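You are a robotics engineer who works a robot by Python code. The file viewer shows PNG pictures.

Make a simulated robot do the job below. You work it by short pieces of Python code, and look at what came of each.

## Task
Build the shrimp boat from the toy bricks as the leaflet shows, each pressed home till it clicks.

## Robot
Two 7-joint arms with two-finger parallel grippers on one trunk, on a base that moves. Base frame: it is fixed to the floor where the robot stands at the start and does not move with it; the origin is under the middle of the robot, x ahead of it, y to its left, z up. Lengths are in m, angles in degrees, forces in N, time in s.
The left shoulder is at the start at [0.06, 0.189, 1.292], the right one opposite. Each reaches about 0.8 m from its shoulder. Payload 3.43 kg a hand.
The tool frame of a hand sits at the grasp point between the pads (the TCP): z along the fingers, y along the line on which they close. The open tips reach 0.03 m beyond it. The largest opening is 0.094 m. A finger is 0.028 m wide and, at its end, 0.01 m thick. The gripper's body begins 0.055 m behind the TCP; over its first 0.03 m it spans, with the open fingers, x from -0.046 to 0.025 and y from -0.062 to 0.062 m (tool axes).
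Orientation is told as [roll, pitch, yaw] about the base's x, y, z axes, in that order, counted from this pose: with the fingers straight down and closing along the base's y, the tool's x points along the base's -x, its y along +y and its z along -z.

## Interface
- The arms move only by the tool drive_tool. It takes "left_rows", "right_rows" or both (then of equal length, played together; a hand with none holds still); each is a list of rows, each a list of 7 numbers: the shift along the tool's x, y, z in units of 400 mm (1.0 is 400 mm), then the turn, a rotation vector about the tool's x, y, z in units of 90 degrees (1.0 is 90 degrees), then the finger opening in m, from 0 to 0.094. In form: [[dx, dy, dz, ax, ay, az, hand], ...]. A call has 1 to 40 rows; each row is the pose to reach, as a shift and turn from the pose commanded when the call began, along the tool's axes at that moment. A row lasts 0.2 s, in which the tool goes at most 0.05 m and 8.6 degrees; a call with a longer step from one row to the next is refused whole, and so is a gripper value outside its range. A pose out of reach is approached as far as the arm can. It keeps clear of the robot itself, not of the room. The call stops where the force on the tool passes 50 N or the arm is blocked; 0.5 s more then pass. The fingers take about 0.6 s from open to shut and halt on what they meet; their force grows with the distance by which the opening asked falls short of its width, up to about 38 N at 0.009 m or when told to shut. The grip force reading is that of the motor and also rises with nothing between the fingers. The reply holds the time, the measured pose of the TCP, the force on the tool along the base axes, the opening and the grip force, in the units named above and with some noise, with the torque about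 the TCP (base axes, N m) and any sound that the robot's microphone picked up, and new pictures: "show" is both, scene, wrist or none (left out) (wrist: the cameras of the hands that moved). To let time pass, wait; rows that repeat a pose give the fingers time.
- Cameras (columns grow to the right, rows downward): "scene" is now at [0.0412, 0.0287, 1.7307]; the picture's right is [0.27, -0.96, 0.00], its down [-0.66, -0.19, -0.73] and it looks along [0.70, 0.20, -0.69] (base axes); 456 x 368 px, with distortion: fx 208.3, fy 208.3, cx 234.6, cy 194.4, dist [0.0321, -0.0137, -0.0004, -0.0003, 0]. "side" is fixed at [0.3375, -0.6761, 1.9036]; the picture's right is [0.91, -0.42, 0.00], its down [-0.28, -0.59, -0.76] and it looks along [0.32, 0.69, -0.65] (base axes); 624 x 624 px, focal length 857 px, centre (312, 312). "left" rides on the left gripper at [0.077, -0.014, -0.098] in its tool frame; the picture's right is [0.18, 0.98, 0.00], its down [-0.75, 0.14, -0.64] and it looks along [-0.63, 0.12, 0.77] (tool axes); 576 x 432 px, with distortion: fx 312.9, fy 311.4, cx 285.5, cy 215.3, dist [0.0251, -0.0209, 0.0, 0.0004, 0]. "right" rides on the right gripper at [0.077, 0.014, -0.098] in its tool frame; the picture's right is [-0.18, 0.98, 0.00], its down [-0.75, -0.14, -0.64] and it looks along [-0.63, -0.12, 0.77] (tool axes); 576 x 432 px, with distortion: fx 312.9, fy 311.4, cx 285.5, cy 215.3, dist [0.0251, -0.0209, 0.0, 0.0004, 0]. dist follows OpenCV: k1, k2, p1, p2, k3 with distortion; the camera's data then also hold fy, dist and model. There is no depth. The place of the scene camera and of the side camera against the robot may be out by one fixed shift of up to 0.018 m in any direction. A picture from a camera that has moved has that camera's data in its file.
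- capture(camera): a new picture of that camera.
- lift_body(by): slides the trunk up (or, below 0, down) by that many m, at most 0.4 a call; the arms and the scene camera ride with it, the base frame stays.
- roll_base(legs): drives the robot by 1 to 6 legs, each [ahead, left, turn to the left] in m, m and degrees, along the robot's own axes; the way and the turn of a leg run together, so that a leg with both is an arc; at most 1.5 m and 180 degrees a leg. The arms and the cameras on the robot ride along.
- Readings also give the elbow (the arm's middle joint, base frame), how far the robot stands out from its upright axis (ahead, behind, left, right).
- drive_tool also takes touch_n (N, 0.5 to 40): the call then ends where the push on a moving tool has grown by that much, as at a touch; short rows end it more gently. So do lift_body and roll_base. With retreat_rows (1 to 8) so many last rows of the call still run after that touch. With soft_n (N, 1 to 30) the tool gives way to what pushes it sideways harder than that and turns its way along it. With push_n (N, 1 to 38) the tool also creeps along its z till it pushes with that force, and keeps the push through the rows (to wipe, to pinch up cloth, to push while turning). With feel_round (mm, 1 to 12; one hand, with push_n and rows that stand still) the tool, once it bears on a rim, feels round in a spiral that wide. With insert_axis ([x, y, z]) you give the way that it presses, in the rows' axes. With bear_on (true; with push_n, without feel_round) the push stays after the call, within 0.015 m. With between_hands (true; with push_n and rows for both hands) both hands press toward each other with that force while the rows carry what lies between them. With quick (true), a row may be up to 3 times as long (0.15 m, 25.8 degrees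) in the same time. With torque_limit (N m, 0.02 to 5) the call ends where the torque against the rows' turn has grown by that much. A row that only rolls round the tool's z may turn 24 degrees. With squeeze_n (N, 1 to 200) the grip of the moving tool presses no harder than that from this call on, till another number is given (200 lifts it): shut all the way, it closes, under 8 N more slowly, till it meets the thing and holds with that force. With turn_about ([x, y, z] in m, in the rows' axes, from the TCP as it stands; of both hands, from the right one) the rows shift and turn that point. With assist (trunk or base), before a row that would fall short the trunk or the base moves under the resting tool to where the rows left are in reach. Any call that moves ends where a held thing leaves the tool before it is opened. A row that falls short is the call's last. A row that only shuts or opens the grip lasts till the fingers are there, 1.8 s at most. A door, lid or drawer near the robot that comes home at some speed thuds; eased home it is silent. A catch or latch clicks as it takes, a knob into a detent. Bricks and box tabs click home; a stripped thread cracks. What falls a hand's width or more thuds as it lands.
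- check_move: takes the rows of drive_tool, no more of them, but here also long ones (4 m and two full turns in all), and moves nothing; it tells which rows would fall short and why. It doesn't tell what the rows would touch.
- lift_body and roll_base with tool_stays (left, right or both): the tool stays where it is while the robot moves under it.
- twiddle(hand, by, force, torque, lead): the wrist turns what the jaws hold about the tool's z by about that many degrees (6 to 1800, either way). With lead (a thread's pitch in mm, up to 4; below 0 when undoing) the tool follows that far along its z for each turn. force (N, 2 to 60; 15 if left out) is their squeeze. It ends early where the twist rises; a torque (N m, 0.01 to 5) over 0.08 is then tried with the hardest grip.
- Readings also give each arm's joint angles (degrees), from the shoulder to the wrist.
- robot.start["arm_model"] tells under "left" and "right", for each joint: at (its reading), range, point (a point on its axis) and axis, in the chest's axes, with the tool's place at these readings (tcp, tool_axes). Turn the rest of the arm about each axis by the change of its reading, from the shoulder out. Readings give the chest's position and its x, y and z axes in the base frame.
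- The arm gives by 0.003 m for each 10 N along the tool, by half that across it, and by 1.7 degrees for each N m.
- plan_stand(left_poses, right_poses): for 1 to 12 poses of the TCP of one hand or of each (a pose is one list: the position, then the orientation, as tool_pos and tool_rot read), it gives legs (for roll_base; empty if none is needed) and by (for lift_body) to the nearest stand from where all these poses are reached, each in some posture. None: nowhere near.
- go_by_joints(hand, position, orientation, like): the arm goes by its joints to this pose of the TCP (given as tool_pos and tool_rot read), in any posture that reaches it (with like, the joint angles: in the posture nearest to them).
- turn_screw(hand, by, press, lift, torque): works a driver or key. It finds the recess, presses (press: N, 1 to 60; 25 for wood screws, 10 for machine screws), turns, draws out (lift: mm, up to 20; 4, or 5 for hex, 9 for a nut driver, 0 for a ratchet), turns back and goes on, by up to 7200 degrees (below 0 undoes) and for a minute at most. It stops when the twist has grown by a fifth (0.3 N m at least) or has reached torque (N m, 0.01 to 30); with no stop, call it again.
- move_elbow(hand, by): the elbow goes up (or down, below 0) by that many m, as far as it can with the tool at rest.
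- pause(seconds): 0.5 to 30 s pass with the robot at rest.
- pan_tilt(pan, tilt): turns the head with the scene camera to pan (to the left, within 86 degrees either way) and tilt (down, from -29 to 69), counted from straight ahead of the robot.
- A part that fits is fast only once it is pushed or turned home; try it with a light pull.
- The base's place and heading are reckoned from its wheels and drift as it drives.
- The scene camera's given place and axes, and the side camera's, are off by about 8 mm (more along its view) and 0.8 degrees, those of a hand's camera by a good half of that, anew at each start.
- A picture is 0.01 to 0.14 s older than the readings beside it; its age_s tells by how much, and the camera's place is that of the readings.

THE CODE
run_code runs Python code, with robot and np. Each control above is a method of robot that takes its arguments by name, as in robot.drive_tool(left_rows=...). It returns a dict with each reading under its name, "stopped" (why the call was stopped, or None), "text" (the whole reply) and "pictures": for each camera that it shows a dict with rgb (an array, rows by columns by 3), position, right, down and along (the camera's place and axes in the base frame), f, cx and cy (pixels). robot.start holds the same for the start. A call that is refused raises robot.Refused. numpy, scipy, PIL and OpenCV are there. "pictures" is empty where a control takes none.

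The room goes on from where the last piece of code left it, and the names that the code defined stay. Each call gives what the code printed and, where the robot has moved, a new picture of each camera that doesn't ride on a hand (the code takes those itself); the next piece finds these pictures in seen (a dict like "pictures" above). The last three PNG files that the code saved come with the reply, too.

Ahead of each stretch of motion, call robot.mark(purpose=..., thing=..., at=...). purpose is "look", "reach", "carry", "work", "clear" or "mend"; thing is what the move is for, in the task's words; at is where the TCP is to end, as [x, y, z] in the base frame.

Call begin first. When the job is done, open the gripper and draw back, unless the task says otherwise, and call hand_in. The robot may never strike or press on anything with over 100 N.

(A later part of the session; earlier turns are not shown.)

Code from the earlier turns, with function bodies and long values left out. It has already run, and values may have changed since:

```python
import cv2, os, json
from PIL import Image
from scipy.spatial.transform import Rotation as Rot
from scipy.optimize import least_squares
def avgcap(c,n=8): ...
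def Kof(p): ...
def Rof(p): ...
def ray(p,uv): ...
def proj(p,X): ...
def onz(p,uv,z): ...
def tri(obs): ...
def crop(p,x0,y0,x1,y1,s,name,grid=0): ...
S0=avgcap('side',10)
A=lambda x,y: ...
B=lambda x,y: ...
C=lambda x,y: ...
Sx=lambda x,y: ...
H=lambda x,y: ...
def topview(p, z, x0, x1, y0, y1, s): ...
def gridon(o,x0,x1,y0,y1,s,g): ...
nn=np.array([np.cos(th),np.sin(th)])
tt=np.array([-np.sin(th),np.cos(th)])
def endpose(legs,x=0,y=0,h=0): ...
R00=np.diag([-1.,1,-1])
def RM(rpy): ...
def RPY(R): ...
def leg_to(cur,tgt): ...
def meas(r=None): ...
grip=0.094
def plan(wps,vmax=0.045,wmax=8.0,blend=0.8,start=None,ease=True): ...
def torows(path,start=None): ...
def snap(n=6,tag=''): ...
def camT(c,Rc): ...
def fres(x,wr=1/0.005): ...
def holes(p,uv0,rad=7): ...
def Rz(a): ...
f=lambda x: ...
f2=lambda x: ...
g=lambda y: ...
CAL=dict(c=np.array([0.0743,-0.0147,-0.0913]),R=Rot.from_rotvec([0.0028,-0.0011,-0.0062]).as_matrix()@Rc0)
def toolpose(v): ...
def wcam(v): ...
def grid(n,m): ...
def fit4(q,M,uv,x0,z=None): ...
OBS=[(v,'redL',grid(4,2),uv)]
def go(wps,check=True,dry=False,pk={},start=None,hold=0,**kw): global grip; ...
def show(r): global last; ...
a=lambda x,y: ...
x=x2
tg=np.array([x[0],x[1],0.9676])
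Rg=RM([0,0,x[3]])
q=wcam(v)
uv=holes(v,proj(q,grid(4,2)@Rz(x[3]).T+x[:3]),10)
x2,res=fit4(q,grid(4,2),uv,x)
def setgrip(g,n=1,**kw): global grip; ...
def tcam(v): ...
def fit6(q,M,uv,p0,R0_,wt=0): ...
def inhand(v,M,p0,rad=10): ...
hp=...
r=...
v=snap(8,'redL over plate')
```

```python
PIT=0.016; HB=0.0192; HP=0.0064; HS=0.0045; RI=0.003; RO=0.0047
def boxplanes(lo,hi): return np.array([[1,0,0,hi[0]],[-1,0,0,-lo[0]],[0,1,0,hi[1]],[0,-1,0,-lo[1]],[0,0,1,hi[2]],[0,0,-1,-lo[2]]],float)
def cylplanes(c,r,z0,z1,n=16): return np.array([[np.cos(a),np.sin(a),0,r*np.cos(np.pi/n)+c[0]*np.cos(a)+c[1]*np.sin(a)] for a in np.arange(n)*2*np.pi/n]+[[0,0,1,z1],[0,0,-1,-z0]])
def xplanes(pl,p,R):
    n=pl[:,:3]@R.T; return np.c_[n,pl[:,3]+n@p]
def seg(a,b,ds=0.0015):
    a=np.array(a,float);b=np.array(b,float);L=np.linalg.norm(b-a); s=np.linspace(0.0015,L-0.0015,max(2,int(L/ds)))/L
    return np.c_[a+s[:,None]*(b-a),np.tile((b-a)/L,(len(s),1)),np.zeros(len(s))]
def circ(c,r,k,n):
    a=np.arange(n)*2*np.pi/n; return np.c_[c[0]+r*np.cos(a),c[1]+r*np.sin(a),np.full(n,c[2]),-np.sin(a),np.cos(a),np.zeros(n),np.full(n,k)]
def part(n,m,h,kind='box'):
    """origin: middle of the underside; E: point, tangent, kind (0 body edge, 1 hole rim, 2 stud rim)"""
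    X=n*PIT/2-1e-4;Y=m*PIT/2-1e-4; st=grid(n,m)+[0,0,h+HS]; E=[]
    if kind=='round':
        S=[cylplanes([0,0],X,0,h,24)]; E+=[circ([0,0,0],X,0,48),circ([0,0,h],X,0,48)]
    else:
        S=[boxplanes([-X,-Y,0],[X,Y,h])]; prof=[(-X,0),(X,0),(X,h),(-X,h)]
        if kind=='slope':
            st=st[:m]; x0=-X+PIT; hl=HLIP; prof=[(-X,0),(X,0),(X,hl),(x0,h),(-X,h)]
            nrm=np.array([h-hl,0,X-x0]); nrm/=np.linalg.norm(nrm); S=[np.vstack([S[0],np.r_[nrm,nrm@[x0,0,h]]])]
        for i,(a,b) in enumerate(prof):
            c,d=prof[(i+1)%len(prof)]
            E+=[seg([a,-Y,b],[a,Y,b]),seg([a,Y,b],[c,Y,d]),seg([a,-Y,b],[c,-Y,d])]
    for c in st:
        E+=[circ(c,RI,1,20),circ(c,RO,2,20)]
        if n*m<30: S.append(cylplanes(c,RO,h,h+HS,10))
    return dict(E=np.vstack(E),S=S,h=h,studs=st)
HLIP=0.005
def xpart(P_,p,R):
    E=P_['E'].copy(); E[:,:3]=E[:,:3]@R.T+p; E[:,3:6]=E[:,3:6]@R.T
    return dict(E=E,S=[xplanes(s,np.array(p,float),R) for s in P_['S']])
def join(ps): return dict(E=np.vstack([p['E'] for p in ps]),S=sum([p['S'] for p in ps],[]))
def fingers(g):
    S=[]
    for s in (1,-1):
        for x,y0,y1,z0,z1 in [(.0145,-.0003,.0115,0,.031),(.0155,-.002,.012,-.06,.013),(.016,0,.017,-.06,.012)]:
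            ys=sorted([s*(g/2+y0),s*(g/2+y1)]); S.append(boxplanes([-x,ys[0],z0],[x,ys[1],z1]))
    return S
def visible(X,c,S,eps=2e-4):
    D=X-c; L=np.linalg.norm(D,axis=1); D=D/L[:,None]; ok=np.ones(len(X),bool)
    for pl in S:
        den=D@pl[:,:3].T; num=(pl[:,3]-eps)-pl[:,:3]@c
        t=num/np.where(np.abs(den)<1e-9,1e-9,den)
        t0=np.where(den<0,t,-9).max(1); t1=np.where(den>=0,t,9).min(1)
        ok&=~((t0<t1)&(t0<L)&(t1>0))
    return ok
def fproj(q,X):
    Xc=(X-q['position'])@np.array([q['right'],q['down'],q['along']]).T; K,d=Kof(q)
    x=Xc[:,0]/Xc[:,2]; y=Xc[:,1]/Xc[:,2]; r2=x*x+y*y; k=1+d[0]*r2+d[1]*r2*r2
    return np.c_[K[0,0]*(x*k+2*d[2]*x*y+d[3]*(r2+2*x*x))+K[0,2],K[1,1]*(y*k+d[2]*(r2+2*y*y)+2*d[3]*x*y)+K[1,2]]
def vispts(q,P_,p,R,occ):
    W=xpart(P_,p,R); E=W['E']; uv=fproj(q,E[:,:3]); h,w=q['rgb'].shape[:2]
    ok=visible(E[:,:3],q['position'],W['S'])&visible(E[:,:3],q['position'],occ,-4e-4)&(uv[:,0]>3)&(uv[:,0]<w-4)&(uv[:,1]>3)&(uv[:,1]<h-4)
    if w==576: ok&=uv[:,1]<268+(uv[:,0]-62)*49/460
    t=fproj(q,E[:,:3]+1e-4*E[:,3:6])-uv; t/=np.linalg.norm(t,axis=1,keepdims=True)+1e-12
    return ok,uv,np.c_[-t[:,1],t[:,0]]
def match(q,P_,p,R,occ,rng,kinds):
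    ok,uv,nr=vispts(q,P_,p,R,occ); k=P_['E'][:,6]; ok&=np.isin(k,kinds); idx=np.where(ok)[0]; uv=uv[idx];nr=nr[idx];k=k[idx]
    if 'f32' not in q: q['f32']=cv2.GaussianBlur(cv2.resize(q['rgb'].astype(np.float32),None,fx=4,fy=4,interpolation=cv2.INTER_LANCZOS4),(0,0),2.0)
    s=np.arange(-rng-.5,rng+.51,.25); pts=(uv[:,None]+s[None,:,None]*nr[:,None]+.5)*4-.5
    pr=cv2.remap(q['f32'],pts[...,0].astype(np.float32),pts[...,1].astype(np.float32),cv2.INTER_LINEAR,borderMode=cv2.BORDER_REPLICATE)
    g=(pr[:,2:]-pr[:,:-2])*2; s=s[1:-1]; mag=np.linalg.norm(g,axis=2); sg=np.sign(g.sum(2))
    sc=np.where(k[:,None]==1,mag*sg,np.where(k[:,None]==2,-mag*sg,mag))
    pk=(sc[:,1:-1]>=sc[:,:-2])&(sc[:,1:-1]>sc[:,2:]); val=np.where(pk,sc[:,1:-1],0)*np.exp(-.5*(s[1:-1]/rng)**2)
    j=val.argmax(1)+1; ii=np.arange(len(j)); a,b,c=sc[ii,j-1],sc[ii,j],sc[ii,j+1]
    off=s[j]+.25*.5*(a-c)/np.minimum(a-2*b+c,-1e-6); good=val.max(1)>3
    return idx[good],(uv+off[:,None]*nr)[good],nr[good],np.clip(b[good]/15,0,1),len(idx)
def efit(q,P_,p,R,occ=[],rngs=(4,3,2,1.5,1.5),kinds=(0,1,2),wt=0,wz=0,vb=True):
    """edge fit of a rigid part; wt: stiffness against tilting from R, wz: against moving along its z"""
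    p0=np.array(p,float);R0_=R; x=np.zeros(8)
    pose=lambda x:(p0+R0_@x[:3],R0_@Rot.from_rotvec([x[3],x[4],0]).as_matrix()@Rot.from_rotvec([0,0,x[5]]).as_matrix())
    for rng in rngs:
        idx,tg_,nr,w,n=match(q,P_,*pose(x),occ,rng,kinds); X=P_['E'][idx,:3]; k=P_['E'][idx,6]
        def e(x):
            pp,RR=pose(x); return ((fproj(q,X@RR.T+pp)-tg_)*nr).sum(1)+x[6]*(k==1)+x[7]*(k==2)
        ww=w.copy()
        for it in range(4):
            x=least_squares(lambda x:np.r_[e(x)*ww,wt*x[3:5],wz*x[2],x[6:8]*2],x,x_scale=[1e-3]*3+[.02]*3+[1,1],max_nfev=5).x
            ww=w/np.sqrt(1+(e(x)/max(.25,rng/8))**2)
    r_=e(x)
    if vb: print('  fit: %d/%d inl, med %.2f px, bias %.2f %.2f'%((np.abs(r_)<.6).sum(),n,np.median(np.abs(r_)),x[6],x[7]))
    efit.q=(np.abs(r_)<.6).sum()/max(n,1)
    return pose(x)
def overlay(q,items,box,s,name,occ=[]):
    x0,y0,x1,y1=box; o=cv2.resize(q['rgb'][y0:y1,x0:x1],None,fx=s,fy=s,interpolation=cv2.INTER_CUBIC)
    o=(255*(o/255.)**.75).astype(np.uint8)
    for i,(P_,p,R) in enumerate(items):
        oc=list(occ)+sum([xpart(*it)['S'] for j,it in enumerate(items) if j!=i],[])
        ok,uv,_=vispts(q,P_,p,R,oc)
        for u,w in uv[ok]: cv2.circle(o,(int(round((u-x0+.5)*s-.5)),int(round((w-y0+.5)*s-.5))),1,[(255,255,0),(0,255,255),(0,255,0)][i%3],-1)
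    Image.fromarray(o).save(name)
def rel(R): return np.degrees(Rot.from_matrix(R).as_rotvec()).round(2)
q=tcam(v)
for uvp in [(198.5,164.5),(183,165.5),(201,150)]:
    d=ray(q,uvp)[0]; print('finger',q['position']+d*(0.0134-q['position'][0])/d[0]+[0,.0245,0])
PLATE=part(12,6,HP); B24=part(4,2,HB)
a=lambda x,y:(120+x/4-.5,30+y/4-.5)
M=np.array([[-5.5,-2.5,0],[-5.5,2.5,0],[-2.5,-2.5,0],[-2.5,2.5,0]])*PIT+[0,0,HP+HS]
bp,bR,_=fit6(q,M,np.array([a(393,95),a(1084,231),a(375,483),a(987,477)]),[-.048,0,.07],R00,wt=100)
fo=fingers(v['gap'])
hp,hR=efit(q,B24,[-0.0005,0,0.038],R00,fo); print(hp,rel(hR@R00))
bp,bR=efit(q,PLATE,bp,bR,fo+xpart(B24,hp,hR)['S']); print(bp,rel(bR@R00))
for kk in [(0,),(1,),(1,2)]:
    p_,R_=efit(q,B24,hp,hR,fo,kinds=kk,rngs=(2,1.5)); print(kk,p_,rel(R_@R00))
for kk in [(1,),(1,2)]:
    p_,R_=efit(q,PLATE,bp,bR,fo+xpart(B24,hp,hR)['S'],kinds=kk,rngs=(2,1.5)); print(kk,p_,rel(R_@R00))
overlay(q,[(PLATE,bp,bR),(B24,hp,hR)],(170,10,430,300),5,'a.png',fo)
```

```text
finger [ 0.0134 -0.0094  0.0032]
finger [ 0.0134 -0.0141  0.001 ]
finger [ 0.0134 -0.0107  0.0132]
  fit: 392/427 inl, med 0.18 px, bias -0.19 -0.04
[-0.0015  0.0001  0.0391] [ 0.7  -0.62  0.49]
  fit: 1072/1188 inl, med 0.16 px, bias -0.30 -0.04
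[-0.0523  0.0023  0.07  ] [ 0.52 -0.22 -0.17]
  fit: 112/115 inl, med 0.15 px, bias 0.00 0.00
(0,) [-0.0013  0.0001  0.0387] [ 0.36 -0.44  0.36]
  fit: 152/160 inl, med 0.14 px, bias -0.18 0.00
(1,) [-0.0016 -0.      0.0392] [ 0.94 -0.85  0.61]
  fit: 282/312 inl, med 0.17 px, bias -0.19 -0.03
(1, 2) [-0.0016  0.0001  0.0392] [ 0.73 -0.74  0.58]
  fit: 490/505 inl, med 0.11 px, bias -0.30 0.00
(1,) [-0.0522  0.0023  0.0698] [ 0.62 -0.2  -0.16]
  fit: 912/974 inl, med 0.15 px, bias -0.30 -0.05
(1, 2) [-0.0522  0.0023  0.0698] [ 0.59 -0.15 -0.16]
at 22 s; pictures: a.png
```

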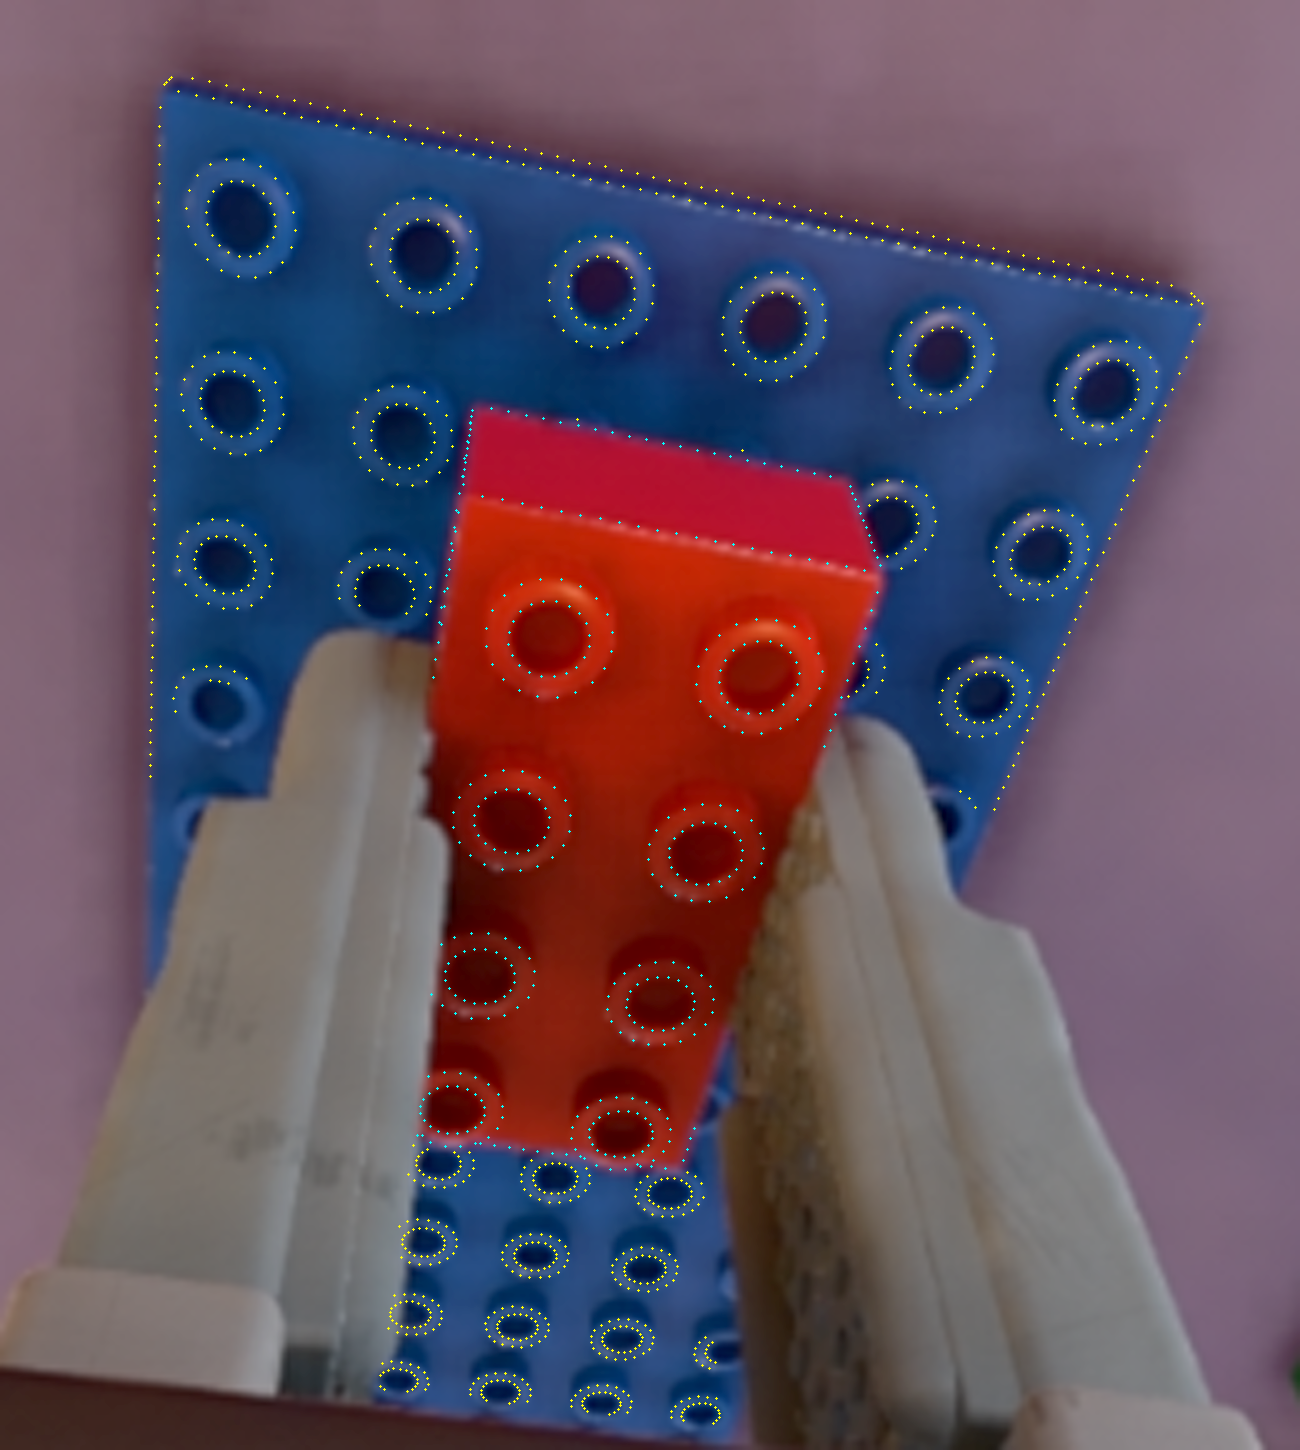

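```python
RI=0.00292
def fingers(g):
    S=[]
    for s in (1,-1):
        for x,y0,y1,z0,z1 in [(.0142,-.0003,.011,0,.0305),(.0155,-.002,.004,-.06,.013),(.0145,0,.0155,-.06,.004)]:
            ys=sorted([s*(g/2+y0),s*(g/2+y1)]); S.append(boxplanes([-x,ys[0],z0],[x,ys[1],z1]))
    return S
Rt=toolpose(v)[1]; print('plate tilt in world',rel(Rt@bR@Rz(-10.9)))
fo_=[(1,-.0491/2,(234.6,134.6)),(1,.0491/2,(350.1,155.2)),(-1,.0491/2,(331.4,203.1)),(1,-.0939/2,(179.2,125.1)),(1,.0939/2,(398.1,163.9)),(-1,.0939/2,(375.6,210.1)),(-1,-.0939/2,(180.8,178.9))]
dR=Rot.from_rotvec(np.radians([-0.55,0.2,-0.25])).as_matrix(); Rn=dR@CAL['R']
s=least_squares(lambda x:(proj(camT(x[:3],Rn),[[s_*x[3],y+np.sign(y)*x[4],0.03] for s_,y,_ in fo_])-np.array([f[2] for f in fo_])).ravel(),np.r_[CAL['c'],.0134,0],x_scale=1e-3); print(s.x,s.fun.round(1))
c_old=CAL['c']; CAL=dict(c=s.x[:3],R=Rn)
hp=dR@(hp-c_old)+CAL['c']; hR=dR@hR; bp=dR@(bp-c_old)+CAL['c']; bR=dR@bR
print(hp,rel(hR@R00),bp,rel(bR@R00))
MODEL=xpart(PLATE,[0,0,-HP],np.eye(3)); MODEL['E']=MODEL['E'][MODEL['E'][:,2]>-0.001]   # origin: middle of the plate's top
bp=bp+bR@[0,0,HP]
tp,tR=toolpose(v); MW=[tp+tR@bp,tR@bR]; print('plate in world',MW[0],rel(MW[1]))
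def U(u,z=0): return np.array([(u-6)*PIT,0,z])
def look(P_,seat,seatR=np.eye(3),name='a.png',box=(150,10,450,300),wt=0,rngs=(4,3,2,1.5,1.5),n=6,new=True,hr=(3,2,1.5)):
    """fits the held part and the model in a new hand picture; tells the held part's offset from its seat"""
    global hp,hR,MW,bp,bR,v,q
    if new: v=snap(n)
    q=tcam(v); tp,tR=toolpose(v); fo=fingers(v['gap'])
    hp,hR=efit(q,P_,hp,hR,fo,rngs=hr,wt=wt)
    bp,bR=efit(q,MODEL,tR.T@(MW[0]-tp),tR.T@MW[1],fo+xpart(P_,hp,hR)['S'],rngs=rngs)
    M2=[tp+tR@bp,tR@bR]
    print('  in hand',(hp*1e3).round(2),rel(hR@R00),' model',M2[0],rel(M2[1]),'moved',((M2[0]-MW[0])*1e3).round(1)); MW=M2
    print('  OFFSET from seat mm',((bR.T@(hp-bp)-seat)*1e3).round(2),'deg',rel(bR.T@hR@seatR.T))
    if name: overlay(q,[(MODEL,bp,bR),(P_,hp,hR)],box,4,name,fo)
def seatpose(seat,up,seatR=np.eye(3),tilt=0.):
    """tool pose (world) that puts the held part 'up' above its seat, by the last look"""
    tp,tR=toolpose(v)
    e=Rot.from_matrix(seatR@hR.T@bR).as_rotvec()*[tilt,tilt,1]
    dR=bR@Rot.from_rotvec(e).as_matrix()@bR.T
    dp=bp+bR@(seat+[0,0,up])-dR@hp
    return tp+tR@dp,tR@dR
seat=U(3)
p1,R1=seatpose(seat,0.008); print(p1,RPY(R1))
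robot.mark(purpose='carry',thing='red 2x4 brick',at=p1.tolist())
r=go([(p1,R1,0,0.008)])
look(B24,seat)
```

```text
plate tilt in world [-0.52 -0.44 -0.03]
[ 0.0738 -0.0163 -0.0914  0.0134  0.0004] [ 0.2  0.3 -0.3  0.1  0.6 -0.1  0.1 -0.3  0.  -0.2 -0.3 -0.3 -0.4  0.5]
[-0.0015  0.      0.0391] [ 0.15 -0.42  0.25] [-0.0522  0.0028  0.0702] [-0.03 -0.02 -0.42]
plate in world [1.0173 0.0549 0.9355] [-0.03 -0.14 11.12]
[0.9687 0.0454 0.9824] [-0.0715 -0.113  11.3631]
check 4 every row is in reach
time: 23.5 | left_tool_pos: [0.9701, 0.0439, 0.9818] | left_tool_rot: [-0.3, 0.0, 11.1] | left_contact_force: [0.1, -0.4, 0.1] | left_torque: [0.04, 0.03, -0.02] | left_finger_gap: 0.0304 | left_finger_force: 37.5 | left_joint angles: [76.5, 70.8, 9.6, 49.7, 0.2, 49.9, -3.2] | robot x, y, heading: [0.2487, -0.1196, -62.3] | chest position: [0.249, -0.1226, 1.2917]
  fit: 381/415 inl, med 0.18 px, bias -0.17 -0.03
  fit: 941/1008 inl, med 0.17 px, bias -0.25 -0.06
  in hand [-1.47  0.04 39.04] [ 0.12 -0.42  0.21]  model [1.0177 0.0539 0.9354] [-0.1  -0.05 11.07] moved [ 0.4 -1.1 -0.1]
  OFFSET from seat mm [0.4  0.38 7.37] deg [-0.08 -0.37 -0.14]
at 23 s; pictures: scene, side, a.png
```

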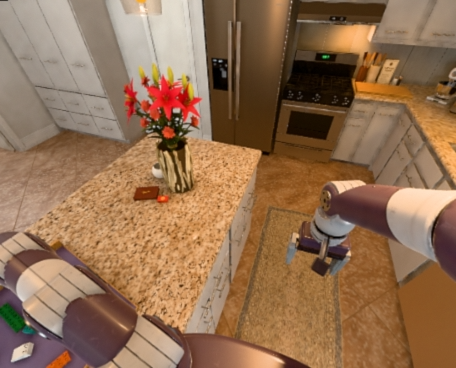

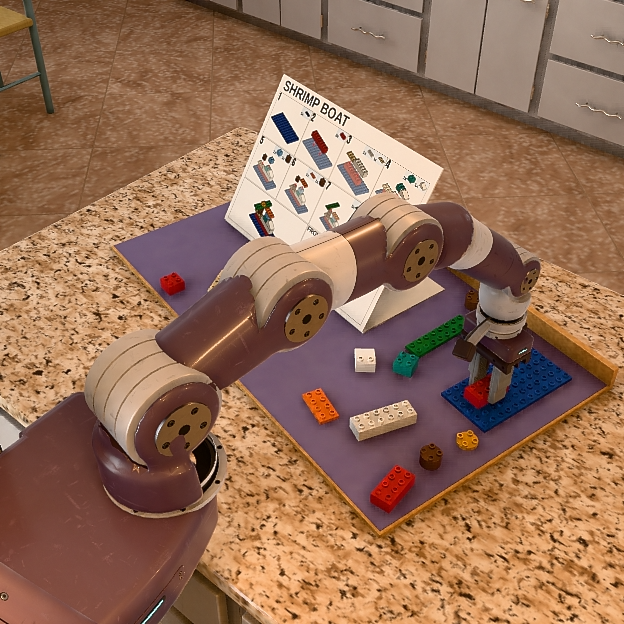

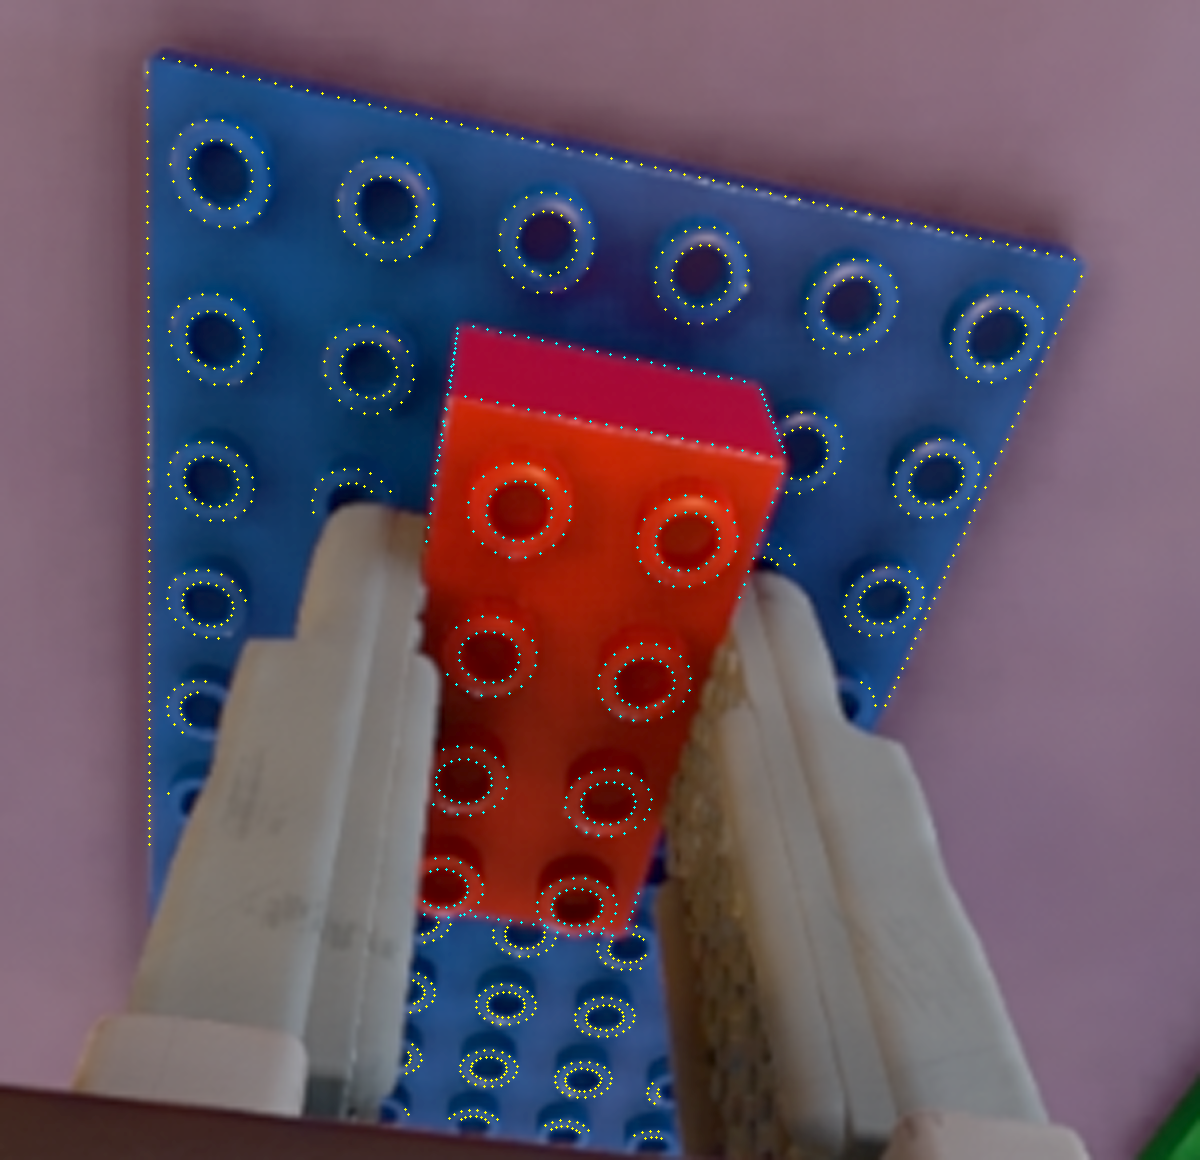

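```python
p1,R1=seatpose(seat,0.0055); p2,_=seatpose(seat,-0.002)
robot.mark(purpose='work',thing='red 2x4 brick (press home)',at=seatpose(seat,0)[0].tolist())
r=go([(p1,R1,0,0.003),(p2,R1,0,0.002)],touch_n=5,pk=dict(blend=0.2,ease=False))
look(B24,seat)
```

```text
check 5 every row is in reach
time: 25.0 | left_tool_pos: [0.9679, 0.0437, 0.9784] | left_tool_rot: [-0.2, 0.1, 11.6] | left_contact_force: [-0.4, 0.4, -1.6] | left_torque: [-0.04, 0.03, -0.04] | left_finger_gap: 0.0304 | left_finger_force: 37.8 | left_joint angles: [76.5, 71.3, 9.7, 49.4, 0.2, 49.7, -2.7] | robot x, y, heading: [0.2487, -0.1196, -62.3] | chest position: [0.2491, -0.1226, 1.2917] | stopped in row 5 (left hand): the force on the tool changed by as much as was asked; the commanded pose now lies on the row's line, as far along as the tool got
  fit: 384/415 inl, med 0.18 px, bias -0.18 -0.03
  fit: 920/975 inl, med 0.17 px, bias -0.23 -0.06
  in hand [-1.52  0.07 39.08] [ 0.06 -0.48  0.2 ]  model [1.017  0.0541 0.9349] [-0.19 -0.04 11.45] moved [-0.7  0.2 -0.5]
  OFFSET from seat mm [ 0.22 -0.16  3.39] deg [-0.07 -0.39 -0.  ]
at 25 s; pictures: scene, side, a.png
```

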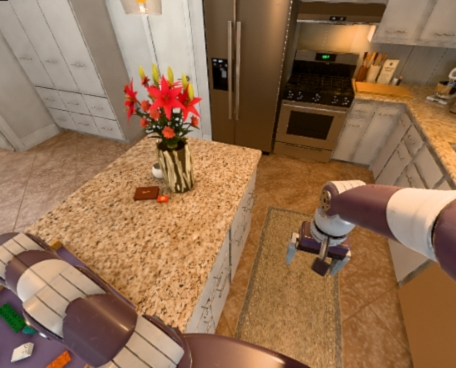

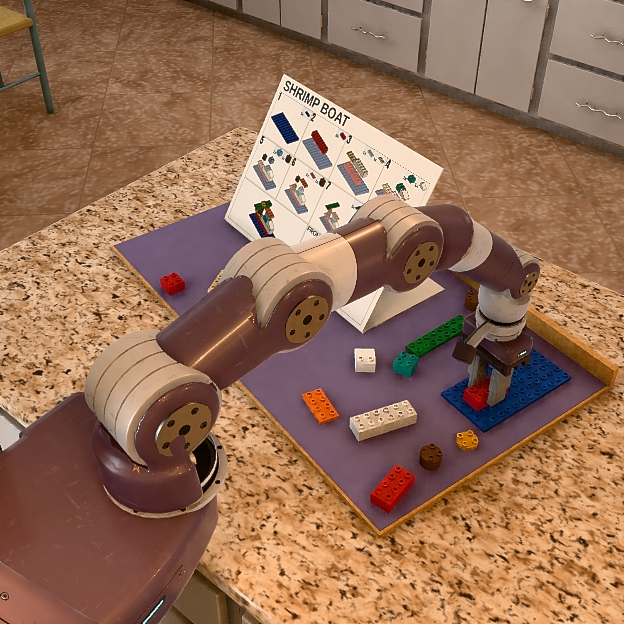

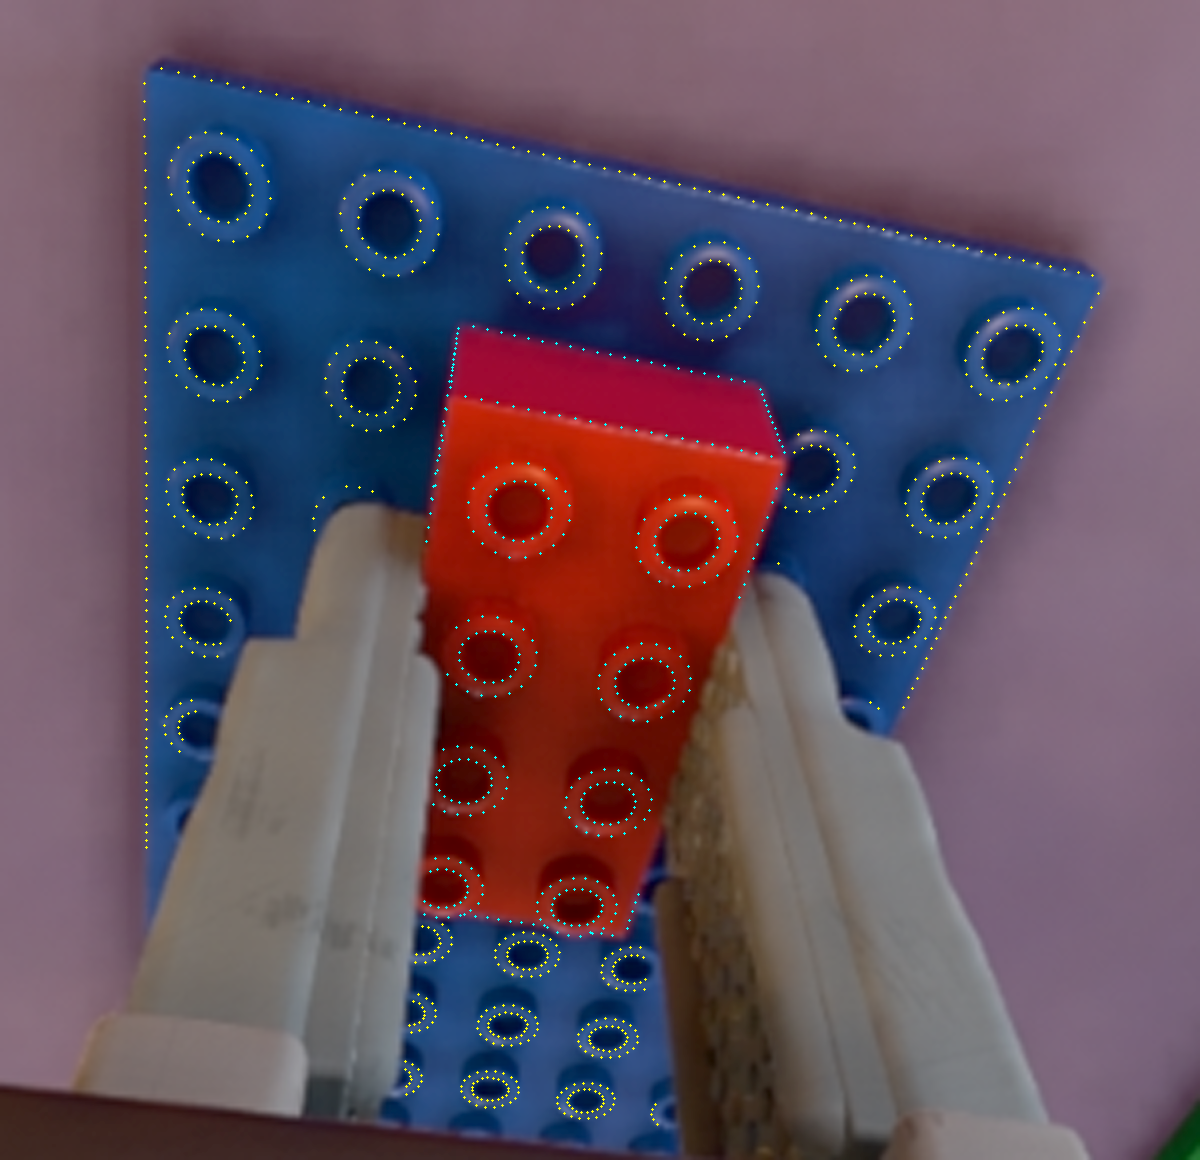

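```python
def press(f,n=6,**kw):
    r=robot.drive_tool(left_rows=[[0,0,0,0,0,0,grip]]*n,push_n=f,**kw); show(r); return r
r=press(28,7)
look(B24,seat)
```

```text
time: 26.6 | left_tool_pos: [0.9672, 0.0438, 0.9754] | left_tool_rot: [-0.3, -0.2, 11.7] | left_contact_force: [-1.7, -0.6, 27.5] | left_mean force: [-0.85, 0.44, 19.48] | left_torque: [-0.14, 0.32, -0.01] | left_finger_gap: 0.0304 | left_finger_force: 38.1 | left_joint angles: [76.5, 73.4, 8.9, 47.4, 0.4, 50.3, -2.8] | robot x, y, heading: [0.2487, -0.1196, -62.3] | chest position: [0.2447, -0.1235, 1.2932] | heard: click
  fit: 380/415 inl, med 0.19 px, bias -0.17 -0.04
  fit: 925/978 inl, med 0.19 px, bias -0.25 -0.06
  in hand [-1.58  0.06 39.13] [ 0.11 -0.5   0.22]  model [1.0166 0.0536 0.935 ] [ 0.03 -0.07 11.48] moved [-0.4 -0.4  0.1]
  OFFSET from seat mm [ 0.27 -0.18  0.17] deg [-0.25 -0.71 -0.08]
at 27 s; pictures: scene, side, a.png
```

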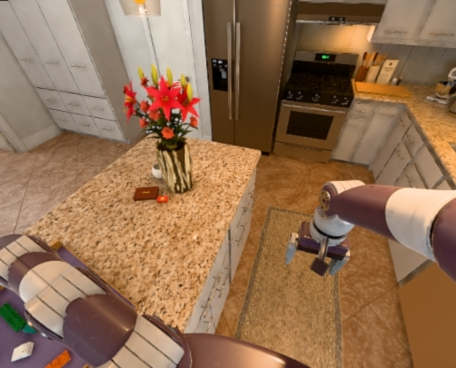

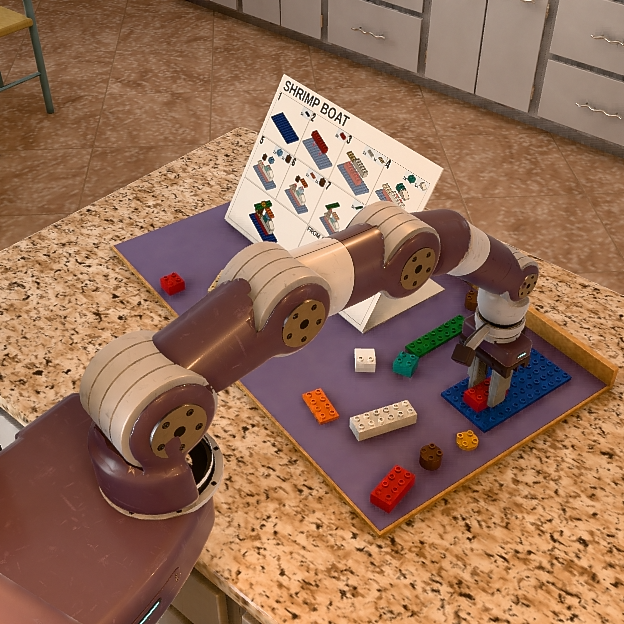

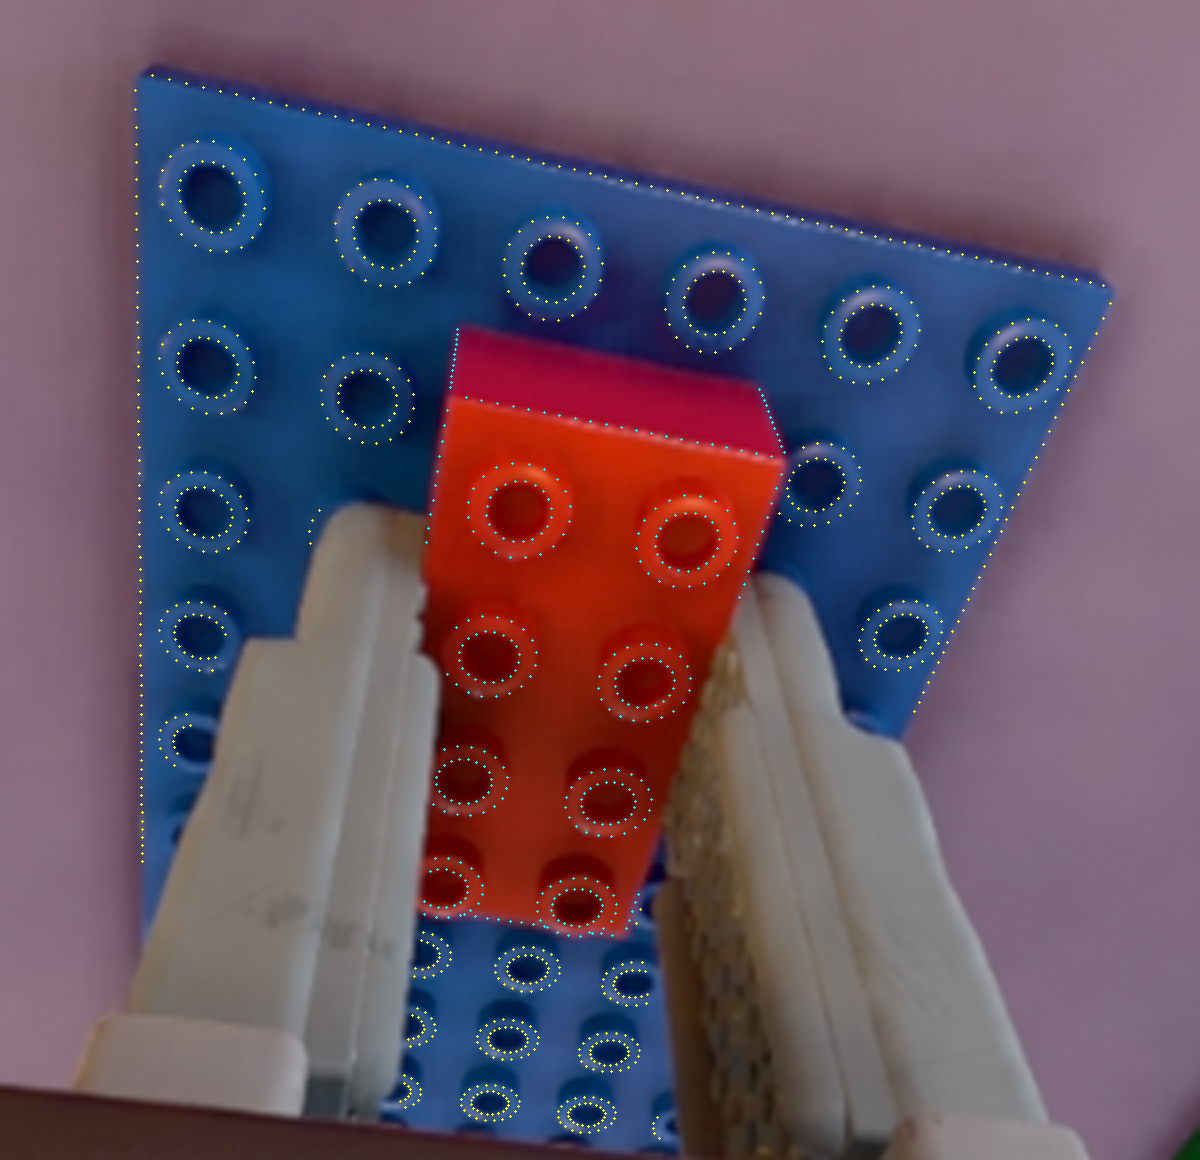

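```python
def now(): return toolpose(robot.capture(camera='left')['pictures']['left'])
tp,tR=now(); ZSEAT=tp[2]
robot.mark(purpose='work',thing='red 2x4 brick (light pull)',at=(tp+[0,0,0.015]).tolist())
r=go([(tp+[0,0,0.02],tR,0,0.007)])
MW0=[MW[0].copy(),MW[1].copy()]
t2,R2=now(); MW=[t2+R2@bp,R2@bR]
look(B24,seat)
```

```text
check 4 every row is in reach
time: 27.9 | left_tool_pos: [0.9685, 0.0426, 0.9799] | left_tool_rot: [-0.2, 0.2, 11.6] | left_contact_force: [-0.6, -0.1, -1.5] | left_torque: [-0.03, 0.06, 0.04] | left_finger_gap: 0.0304 | left_finger_force: 37.8 | left_joint angles: [76.3, 71.0, 9.8, 49.6, 0.2, 49.6, -2.5] | robot x, y, heading: [0.2487, -0.1196, -62.3] | chest position: [0.2479, -0.1217, 1.2905]
  fit: 385/416 inl, med 0.18 px, bias -0.17 -0.05
  fit: 917/978 inl, med 0.18 px, bias -0.26 -0.08
  in hand [-1.54  0.04 39.11] [ 0.16 -0.43  0.19]  model [1.0159 0.0522 0.9406] [-0.03  0.26 11.48] moved [-0.   0.   0.2]
  OFFSET from seat mm [ 0.24 -0.2   0.12] deg [-0.19 -0.52 -0.05]
at 28 s; pictures: scene, side, a.png
```

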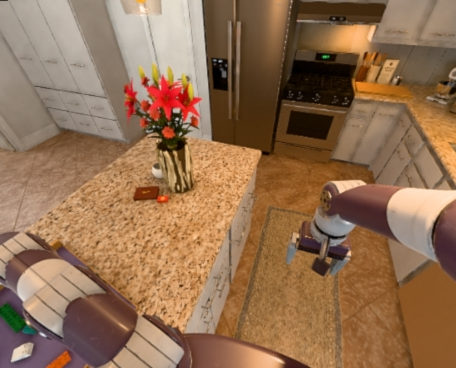

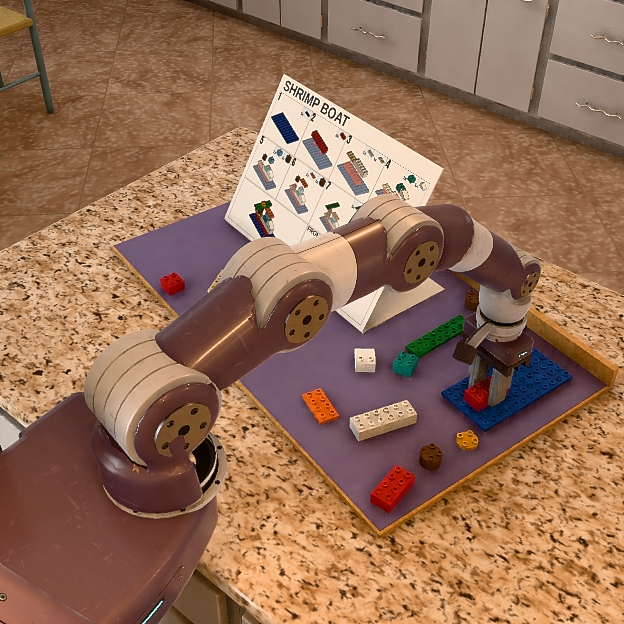

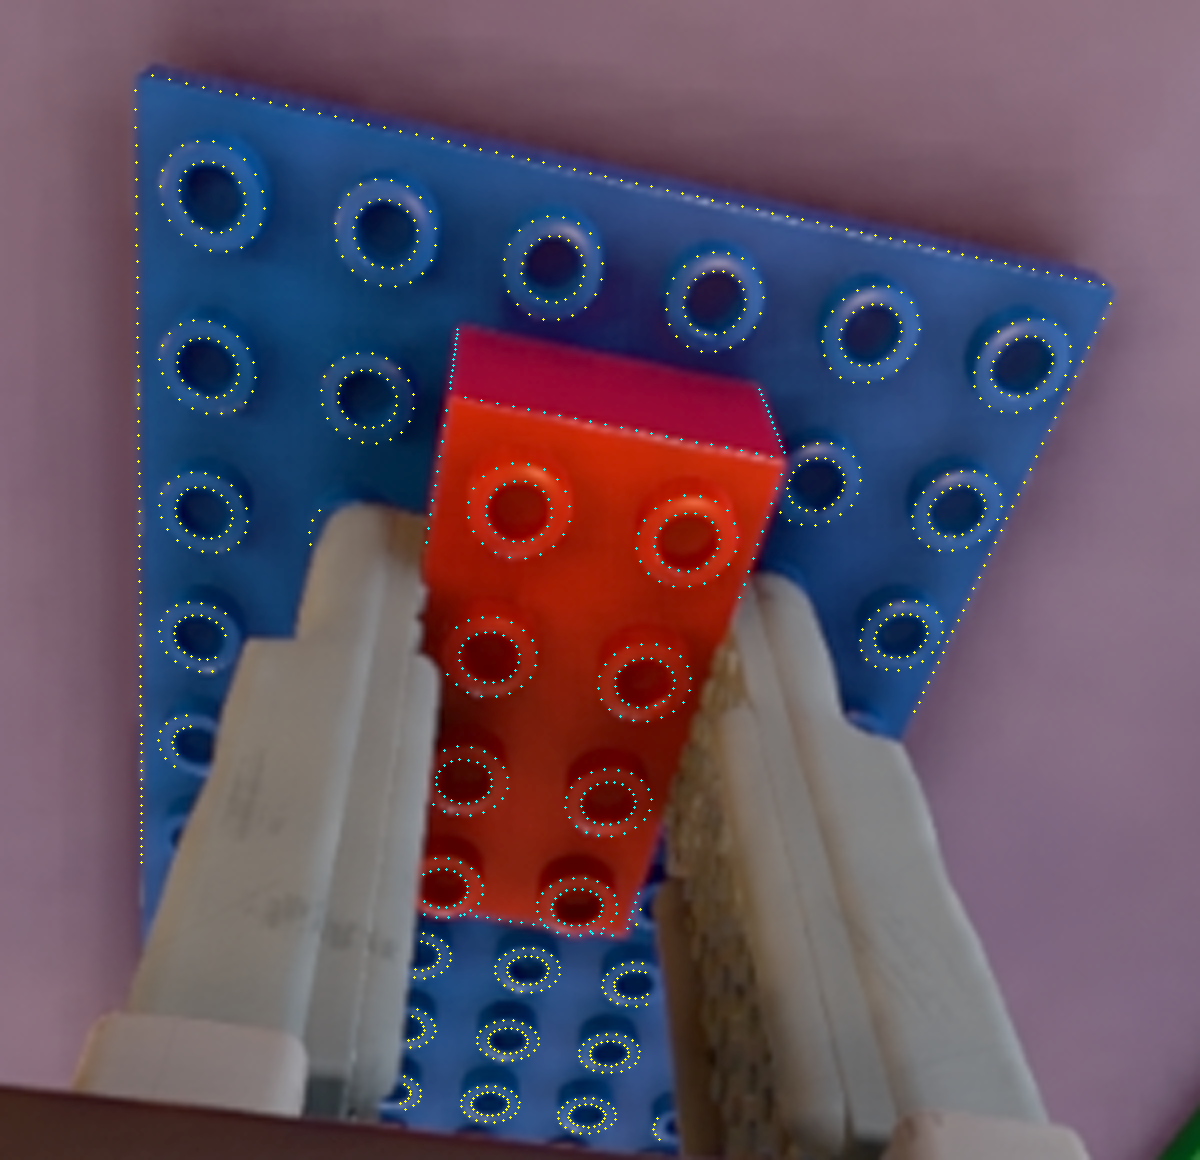

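```python
SZ=0.934; ZM=0.931
c=onz(S0,[A(604,494),A(778,642),A(1129,428),A(950,296)],SZ+0.004); cS=c.mean(0); d=c[2]+c[3]-c[0]-c[1]; yS=np.degrees(np.arctan2(d[1],d[0])); print(cS,yS)
SW=[Rz(11.1-yS),None]; SW[1]=np.array([1.0175,0.0544,ZM+0.004])-SW[0]@cS
def s2w(uv,h=0): return onz(S0,uv,SZ+h)@SW[0].T+SW[1]
def scam(S):
    q=dict(S); q['position']=SW[0]@S['position']+SW[1]; R=SW[0]@Rof(S); q['right'],q['down'],q['along']=R.T; q.pop('f32',None); return q
NR,NL=s2w([A(360,1043),B(82,335)]); LBR,LBL=s2w([Sx(764,1365),Sx(72,795)])
eb=(NL-NR)/np.linalg.norm(NL-NR); ea=np.array([eb[1],-eb[0],0]); print(NR,NL,np.degrees(np.arctan2(ea[1],ea[0])))
ab=lambda X:np.c_[(np.reshape(X,(-1,3))-NR)@ea,(np.reshape(X,(-1,3))-NR)@eb]
print('leaflet',ab(LBR),ab(LBL))
def fromstuds(uvs,h,i0,i1):
    X=s2w(uvs,h+HS); d=X[i1].mean(0)-X[i0].mean(0); c=X.mean(0); c[2]=ZM
    return c,np.degrees(np.arctan2(d[1],d[0]))
PARTS=dict(red=part(4,2,HB),white=part(6,2,HB),tan=part(4,2,HP),teal=part(2,2,HB),slope=part(3,2,HB,'slope'),lblue=part(2,2,HB),brown1=part(2,2,HB,'round'),orange=part(4,2,HP),brown2=part(2,2,HB,'round'),green=part(8,2,HP),yellow=part(2,2,HP,'round'))
I=([0,1],[2,3]); LOC={}
LOC['red']=fromstuds([A(354,888),A(394,909),A(432,795),A(472,818)],HB,*I)
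LOC['white']=fromstuds([A(269,596),A(287,623),A(461,532),A(481,561)],HB,*I)
LOC['tan']=fromstuds([B(679,586),B(729,595),B(744,490),B(794,499)],HP,*I)
LOC['teal']=fromstuds([A(437,359),A(476,369),A(451,335),A(491,346)],HB,*I)
LOC['lblue']=fromstuds([B(899,533),B(935,557),B(938,510),B(975,533)],HB,*I)
LOC['brown1']=fromstuds([A(533,721),A(564,749),A(567,702),A(597,730)],HB,*I)
LOC['orange']=fromstuds([A(132,583),A(169,569),A(76,498),A(113,485)],HP,*I)
LOC['brown2']=fromstuds([A(716,107),A(754,117),A(728,85),A(765,96)],HB,*I)
LOC['green']=fromstuds([A(489,299),A(515,319),A(681,187),A(707,207)],HP,*I)
LOC['yellow']=fromstuds([A(700,692),A(740,681),A(680,660),A(719,650)],HP,*I)
X=s2w([A(283,353),A(323,354)],HB+HS); d=X[0]-X[1]; y=np.degrees(np.arctan2(d[1],d[0]))-90; c=X.mean(0)+Rz(y)@[PIT,0,0]; c[2]=ZM; LOC['slope']=(c,y)
qs=scam(S0)
for k in LOC:
    p_,R_=efit(qs,PARTS[k],LOC[k][0],Rz(LOC[k][1]),rngs=(1.5,1),wt=1e4,wz=1e6,vb=False); LOC[k]=(p_,rel(R_)[2])
    print(k,p_,LOC[k][1],ab(p_).round(3),'d,t',round(p_[:2]@nn-.41,3),round(p_[:2]@tt,3),round(efit.q,2))
YB=11.5; newc=NR+ea*0.108+eb*0.405; newc[2]=0.935; print(newc)
overlay(qs,[(PARTS[k],LOC[k][0],Rz(LOC[k][1])) for k in LOC]+[(MODEL,newc,Rz(YB))],(180,250,520,530),4,'a.png')
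```

```text
[1.0113 0.05   0.938 ] 10.857339931249411
[ 0.7105 -0.0985  0.931 ] [0.552  0.6777 0.931 ] 11.542000750157715
leaflet [[0.2276 0.3203]] [[0.2168 0.744 ]]
red [ 0.7553 -0.0508  0.931 ] 27.53 [[0.053 0.038]] d,t 0.262 -0.349 0.92
white [0.8032 0.0661 0.931 ] -2.25 [[0.124 0.143]] d,t 0.353 -0.261 0.95
tan [0.7006 0.481  0.931 ] 46.06 [[0.106 0.57 ]] d,t 0.425 0.16 0.9
teal [0.8924 0.1565 0.931 ] 38.02 [[0.229 0.213]] d,t 0.47 -0.214 0.93
lblue [0.751  0.4445 0.931 ] 20.45 [[0.148 0.524]] d,t 0.456 0.107 0.95
brown1 [ 0.8311 -0.0251  0.931 ] 10.18 [[0.133 0.048]] d,t 0.342 -0.356 0.85
orange [0.7324 0.1365 0.931 ] 90.67 [[0.069 0.226]] d,t 0.316 -0.168 0.85
brown2 [1.0776 0.244  0.931 ] 43.66 [[0.428 0.262]] d,t 0.675 -0.208 0.94
green [0.9812 0.1979 0.931 ] 13.76 [[0.325 0.236]] d,t 0.568 -0.211 0.8
yellow [ 0.8986 -0.0166  0.931 ] 84.98 [[0.201 0.043]] d,t 0.407 -0.375 0.91
slope [0.8405 0.1982 0.931 ] 63.96 [[0.187 0.265]] d,t 0.44 -0.155 0.88
[0.7353 0.3199 0.935 ]
at 28 s; pictures: a.png
```

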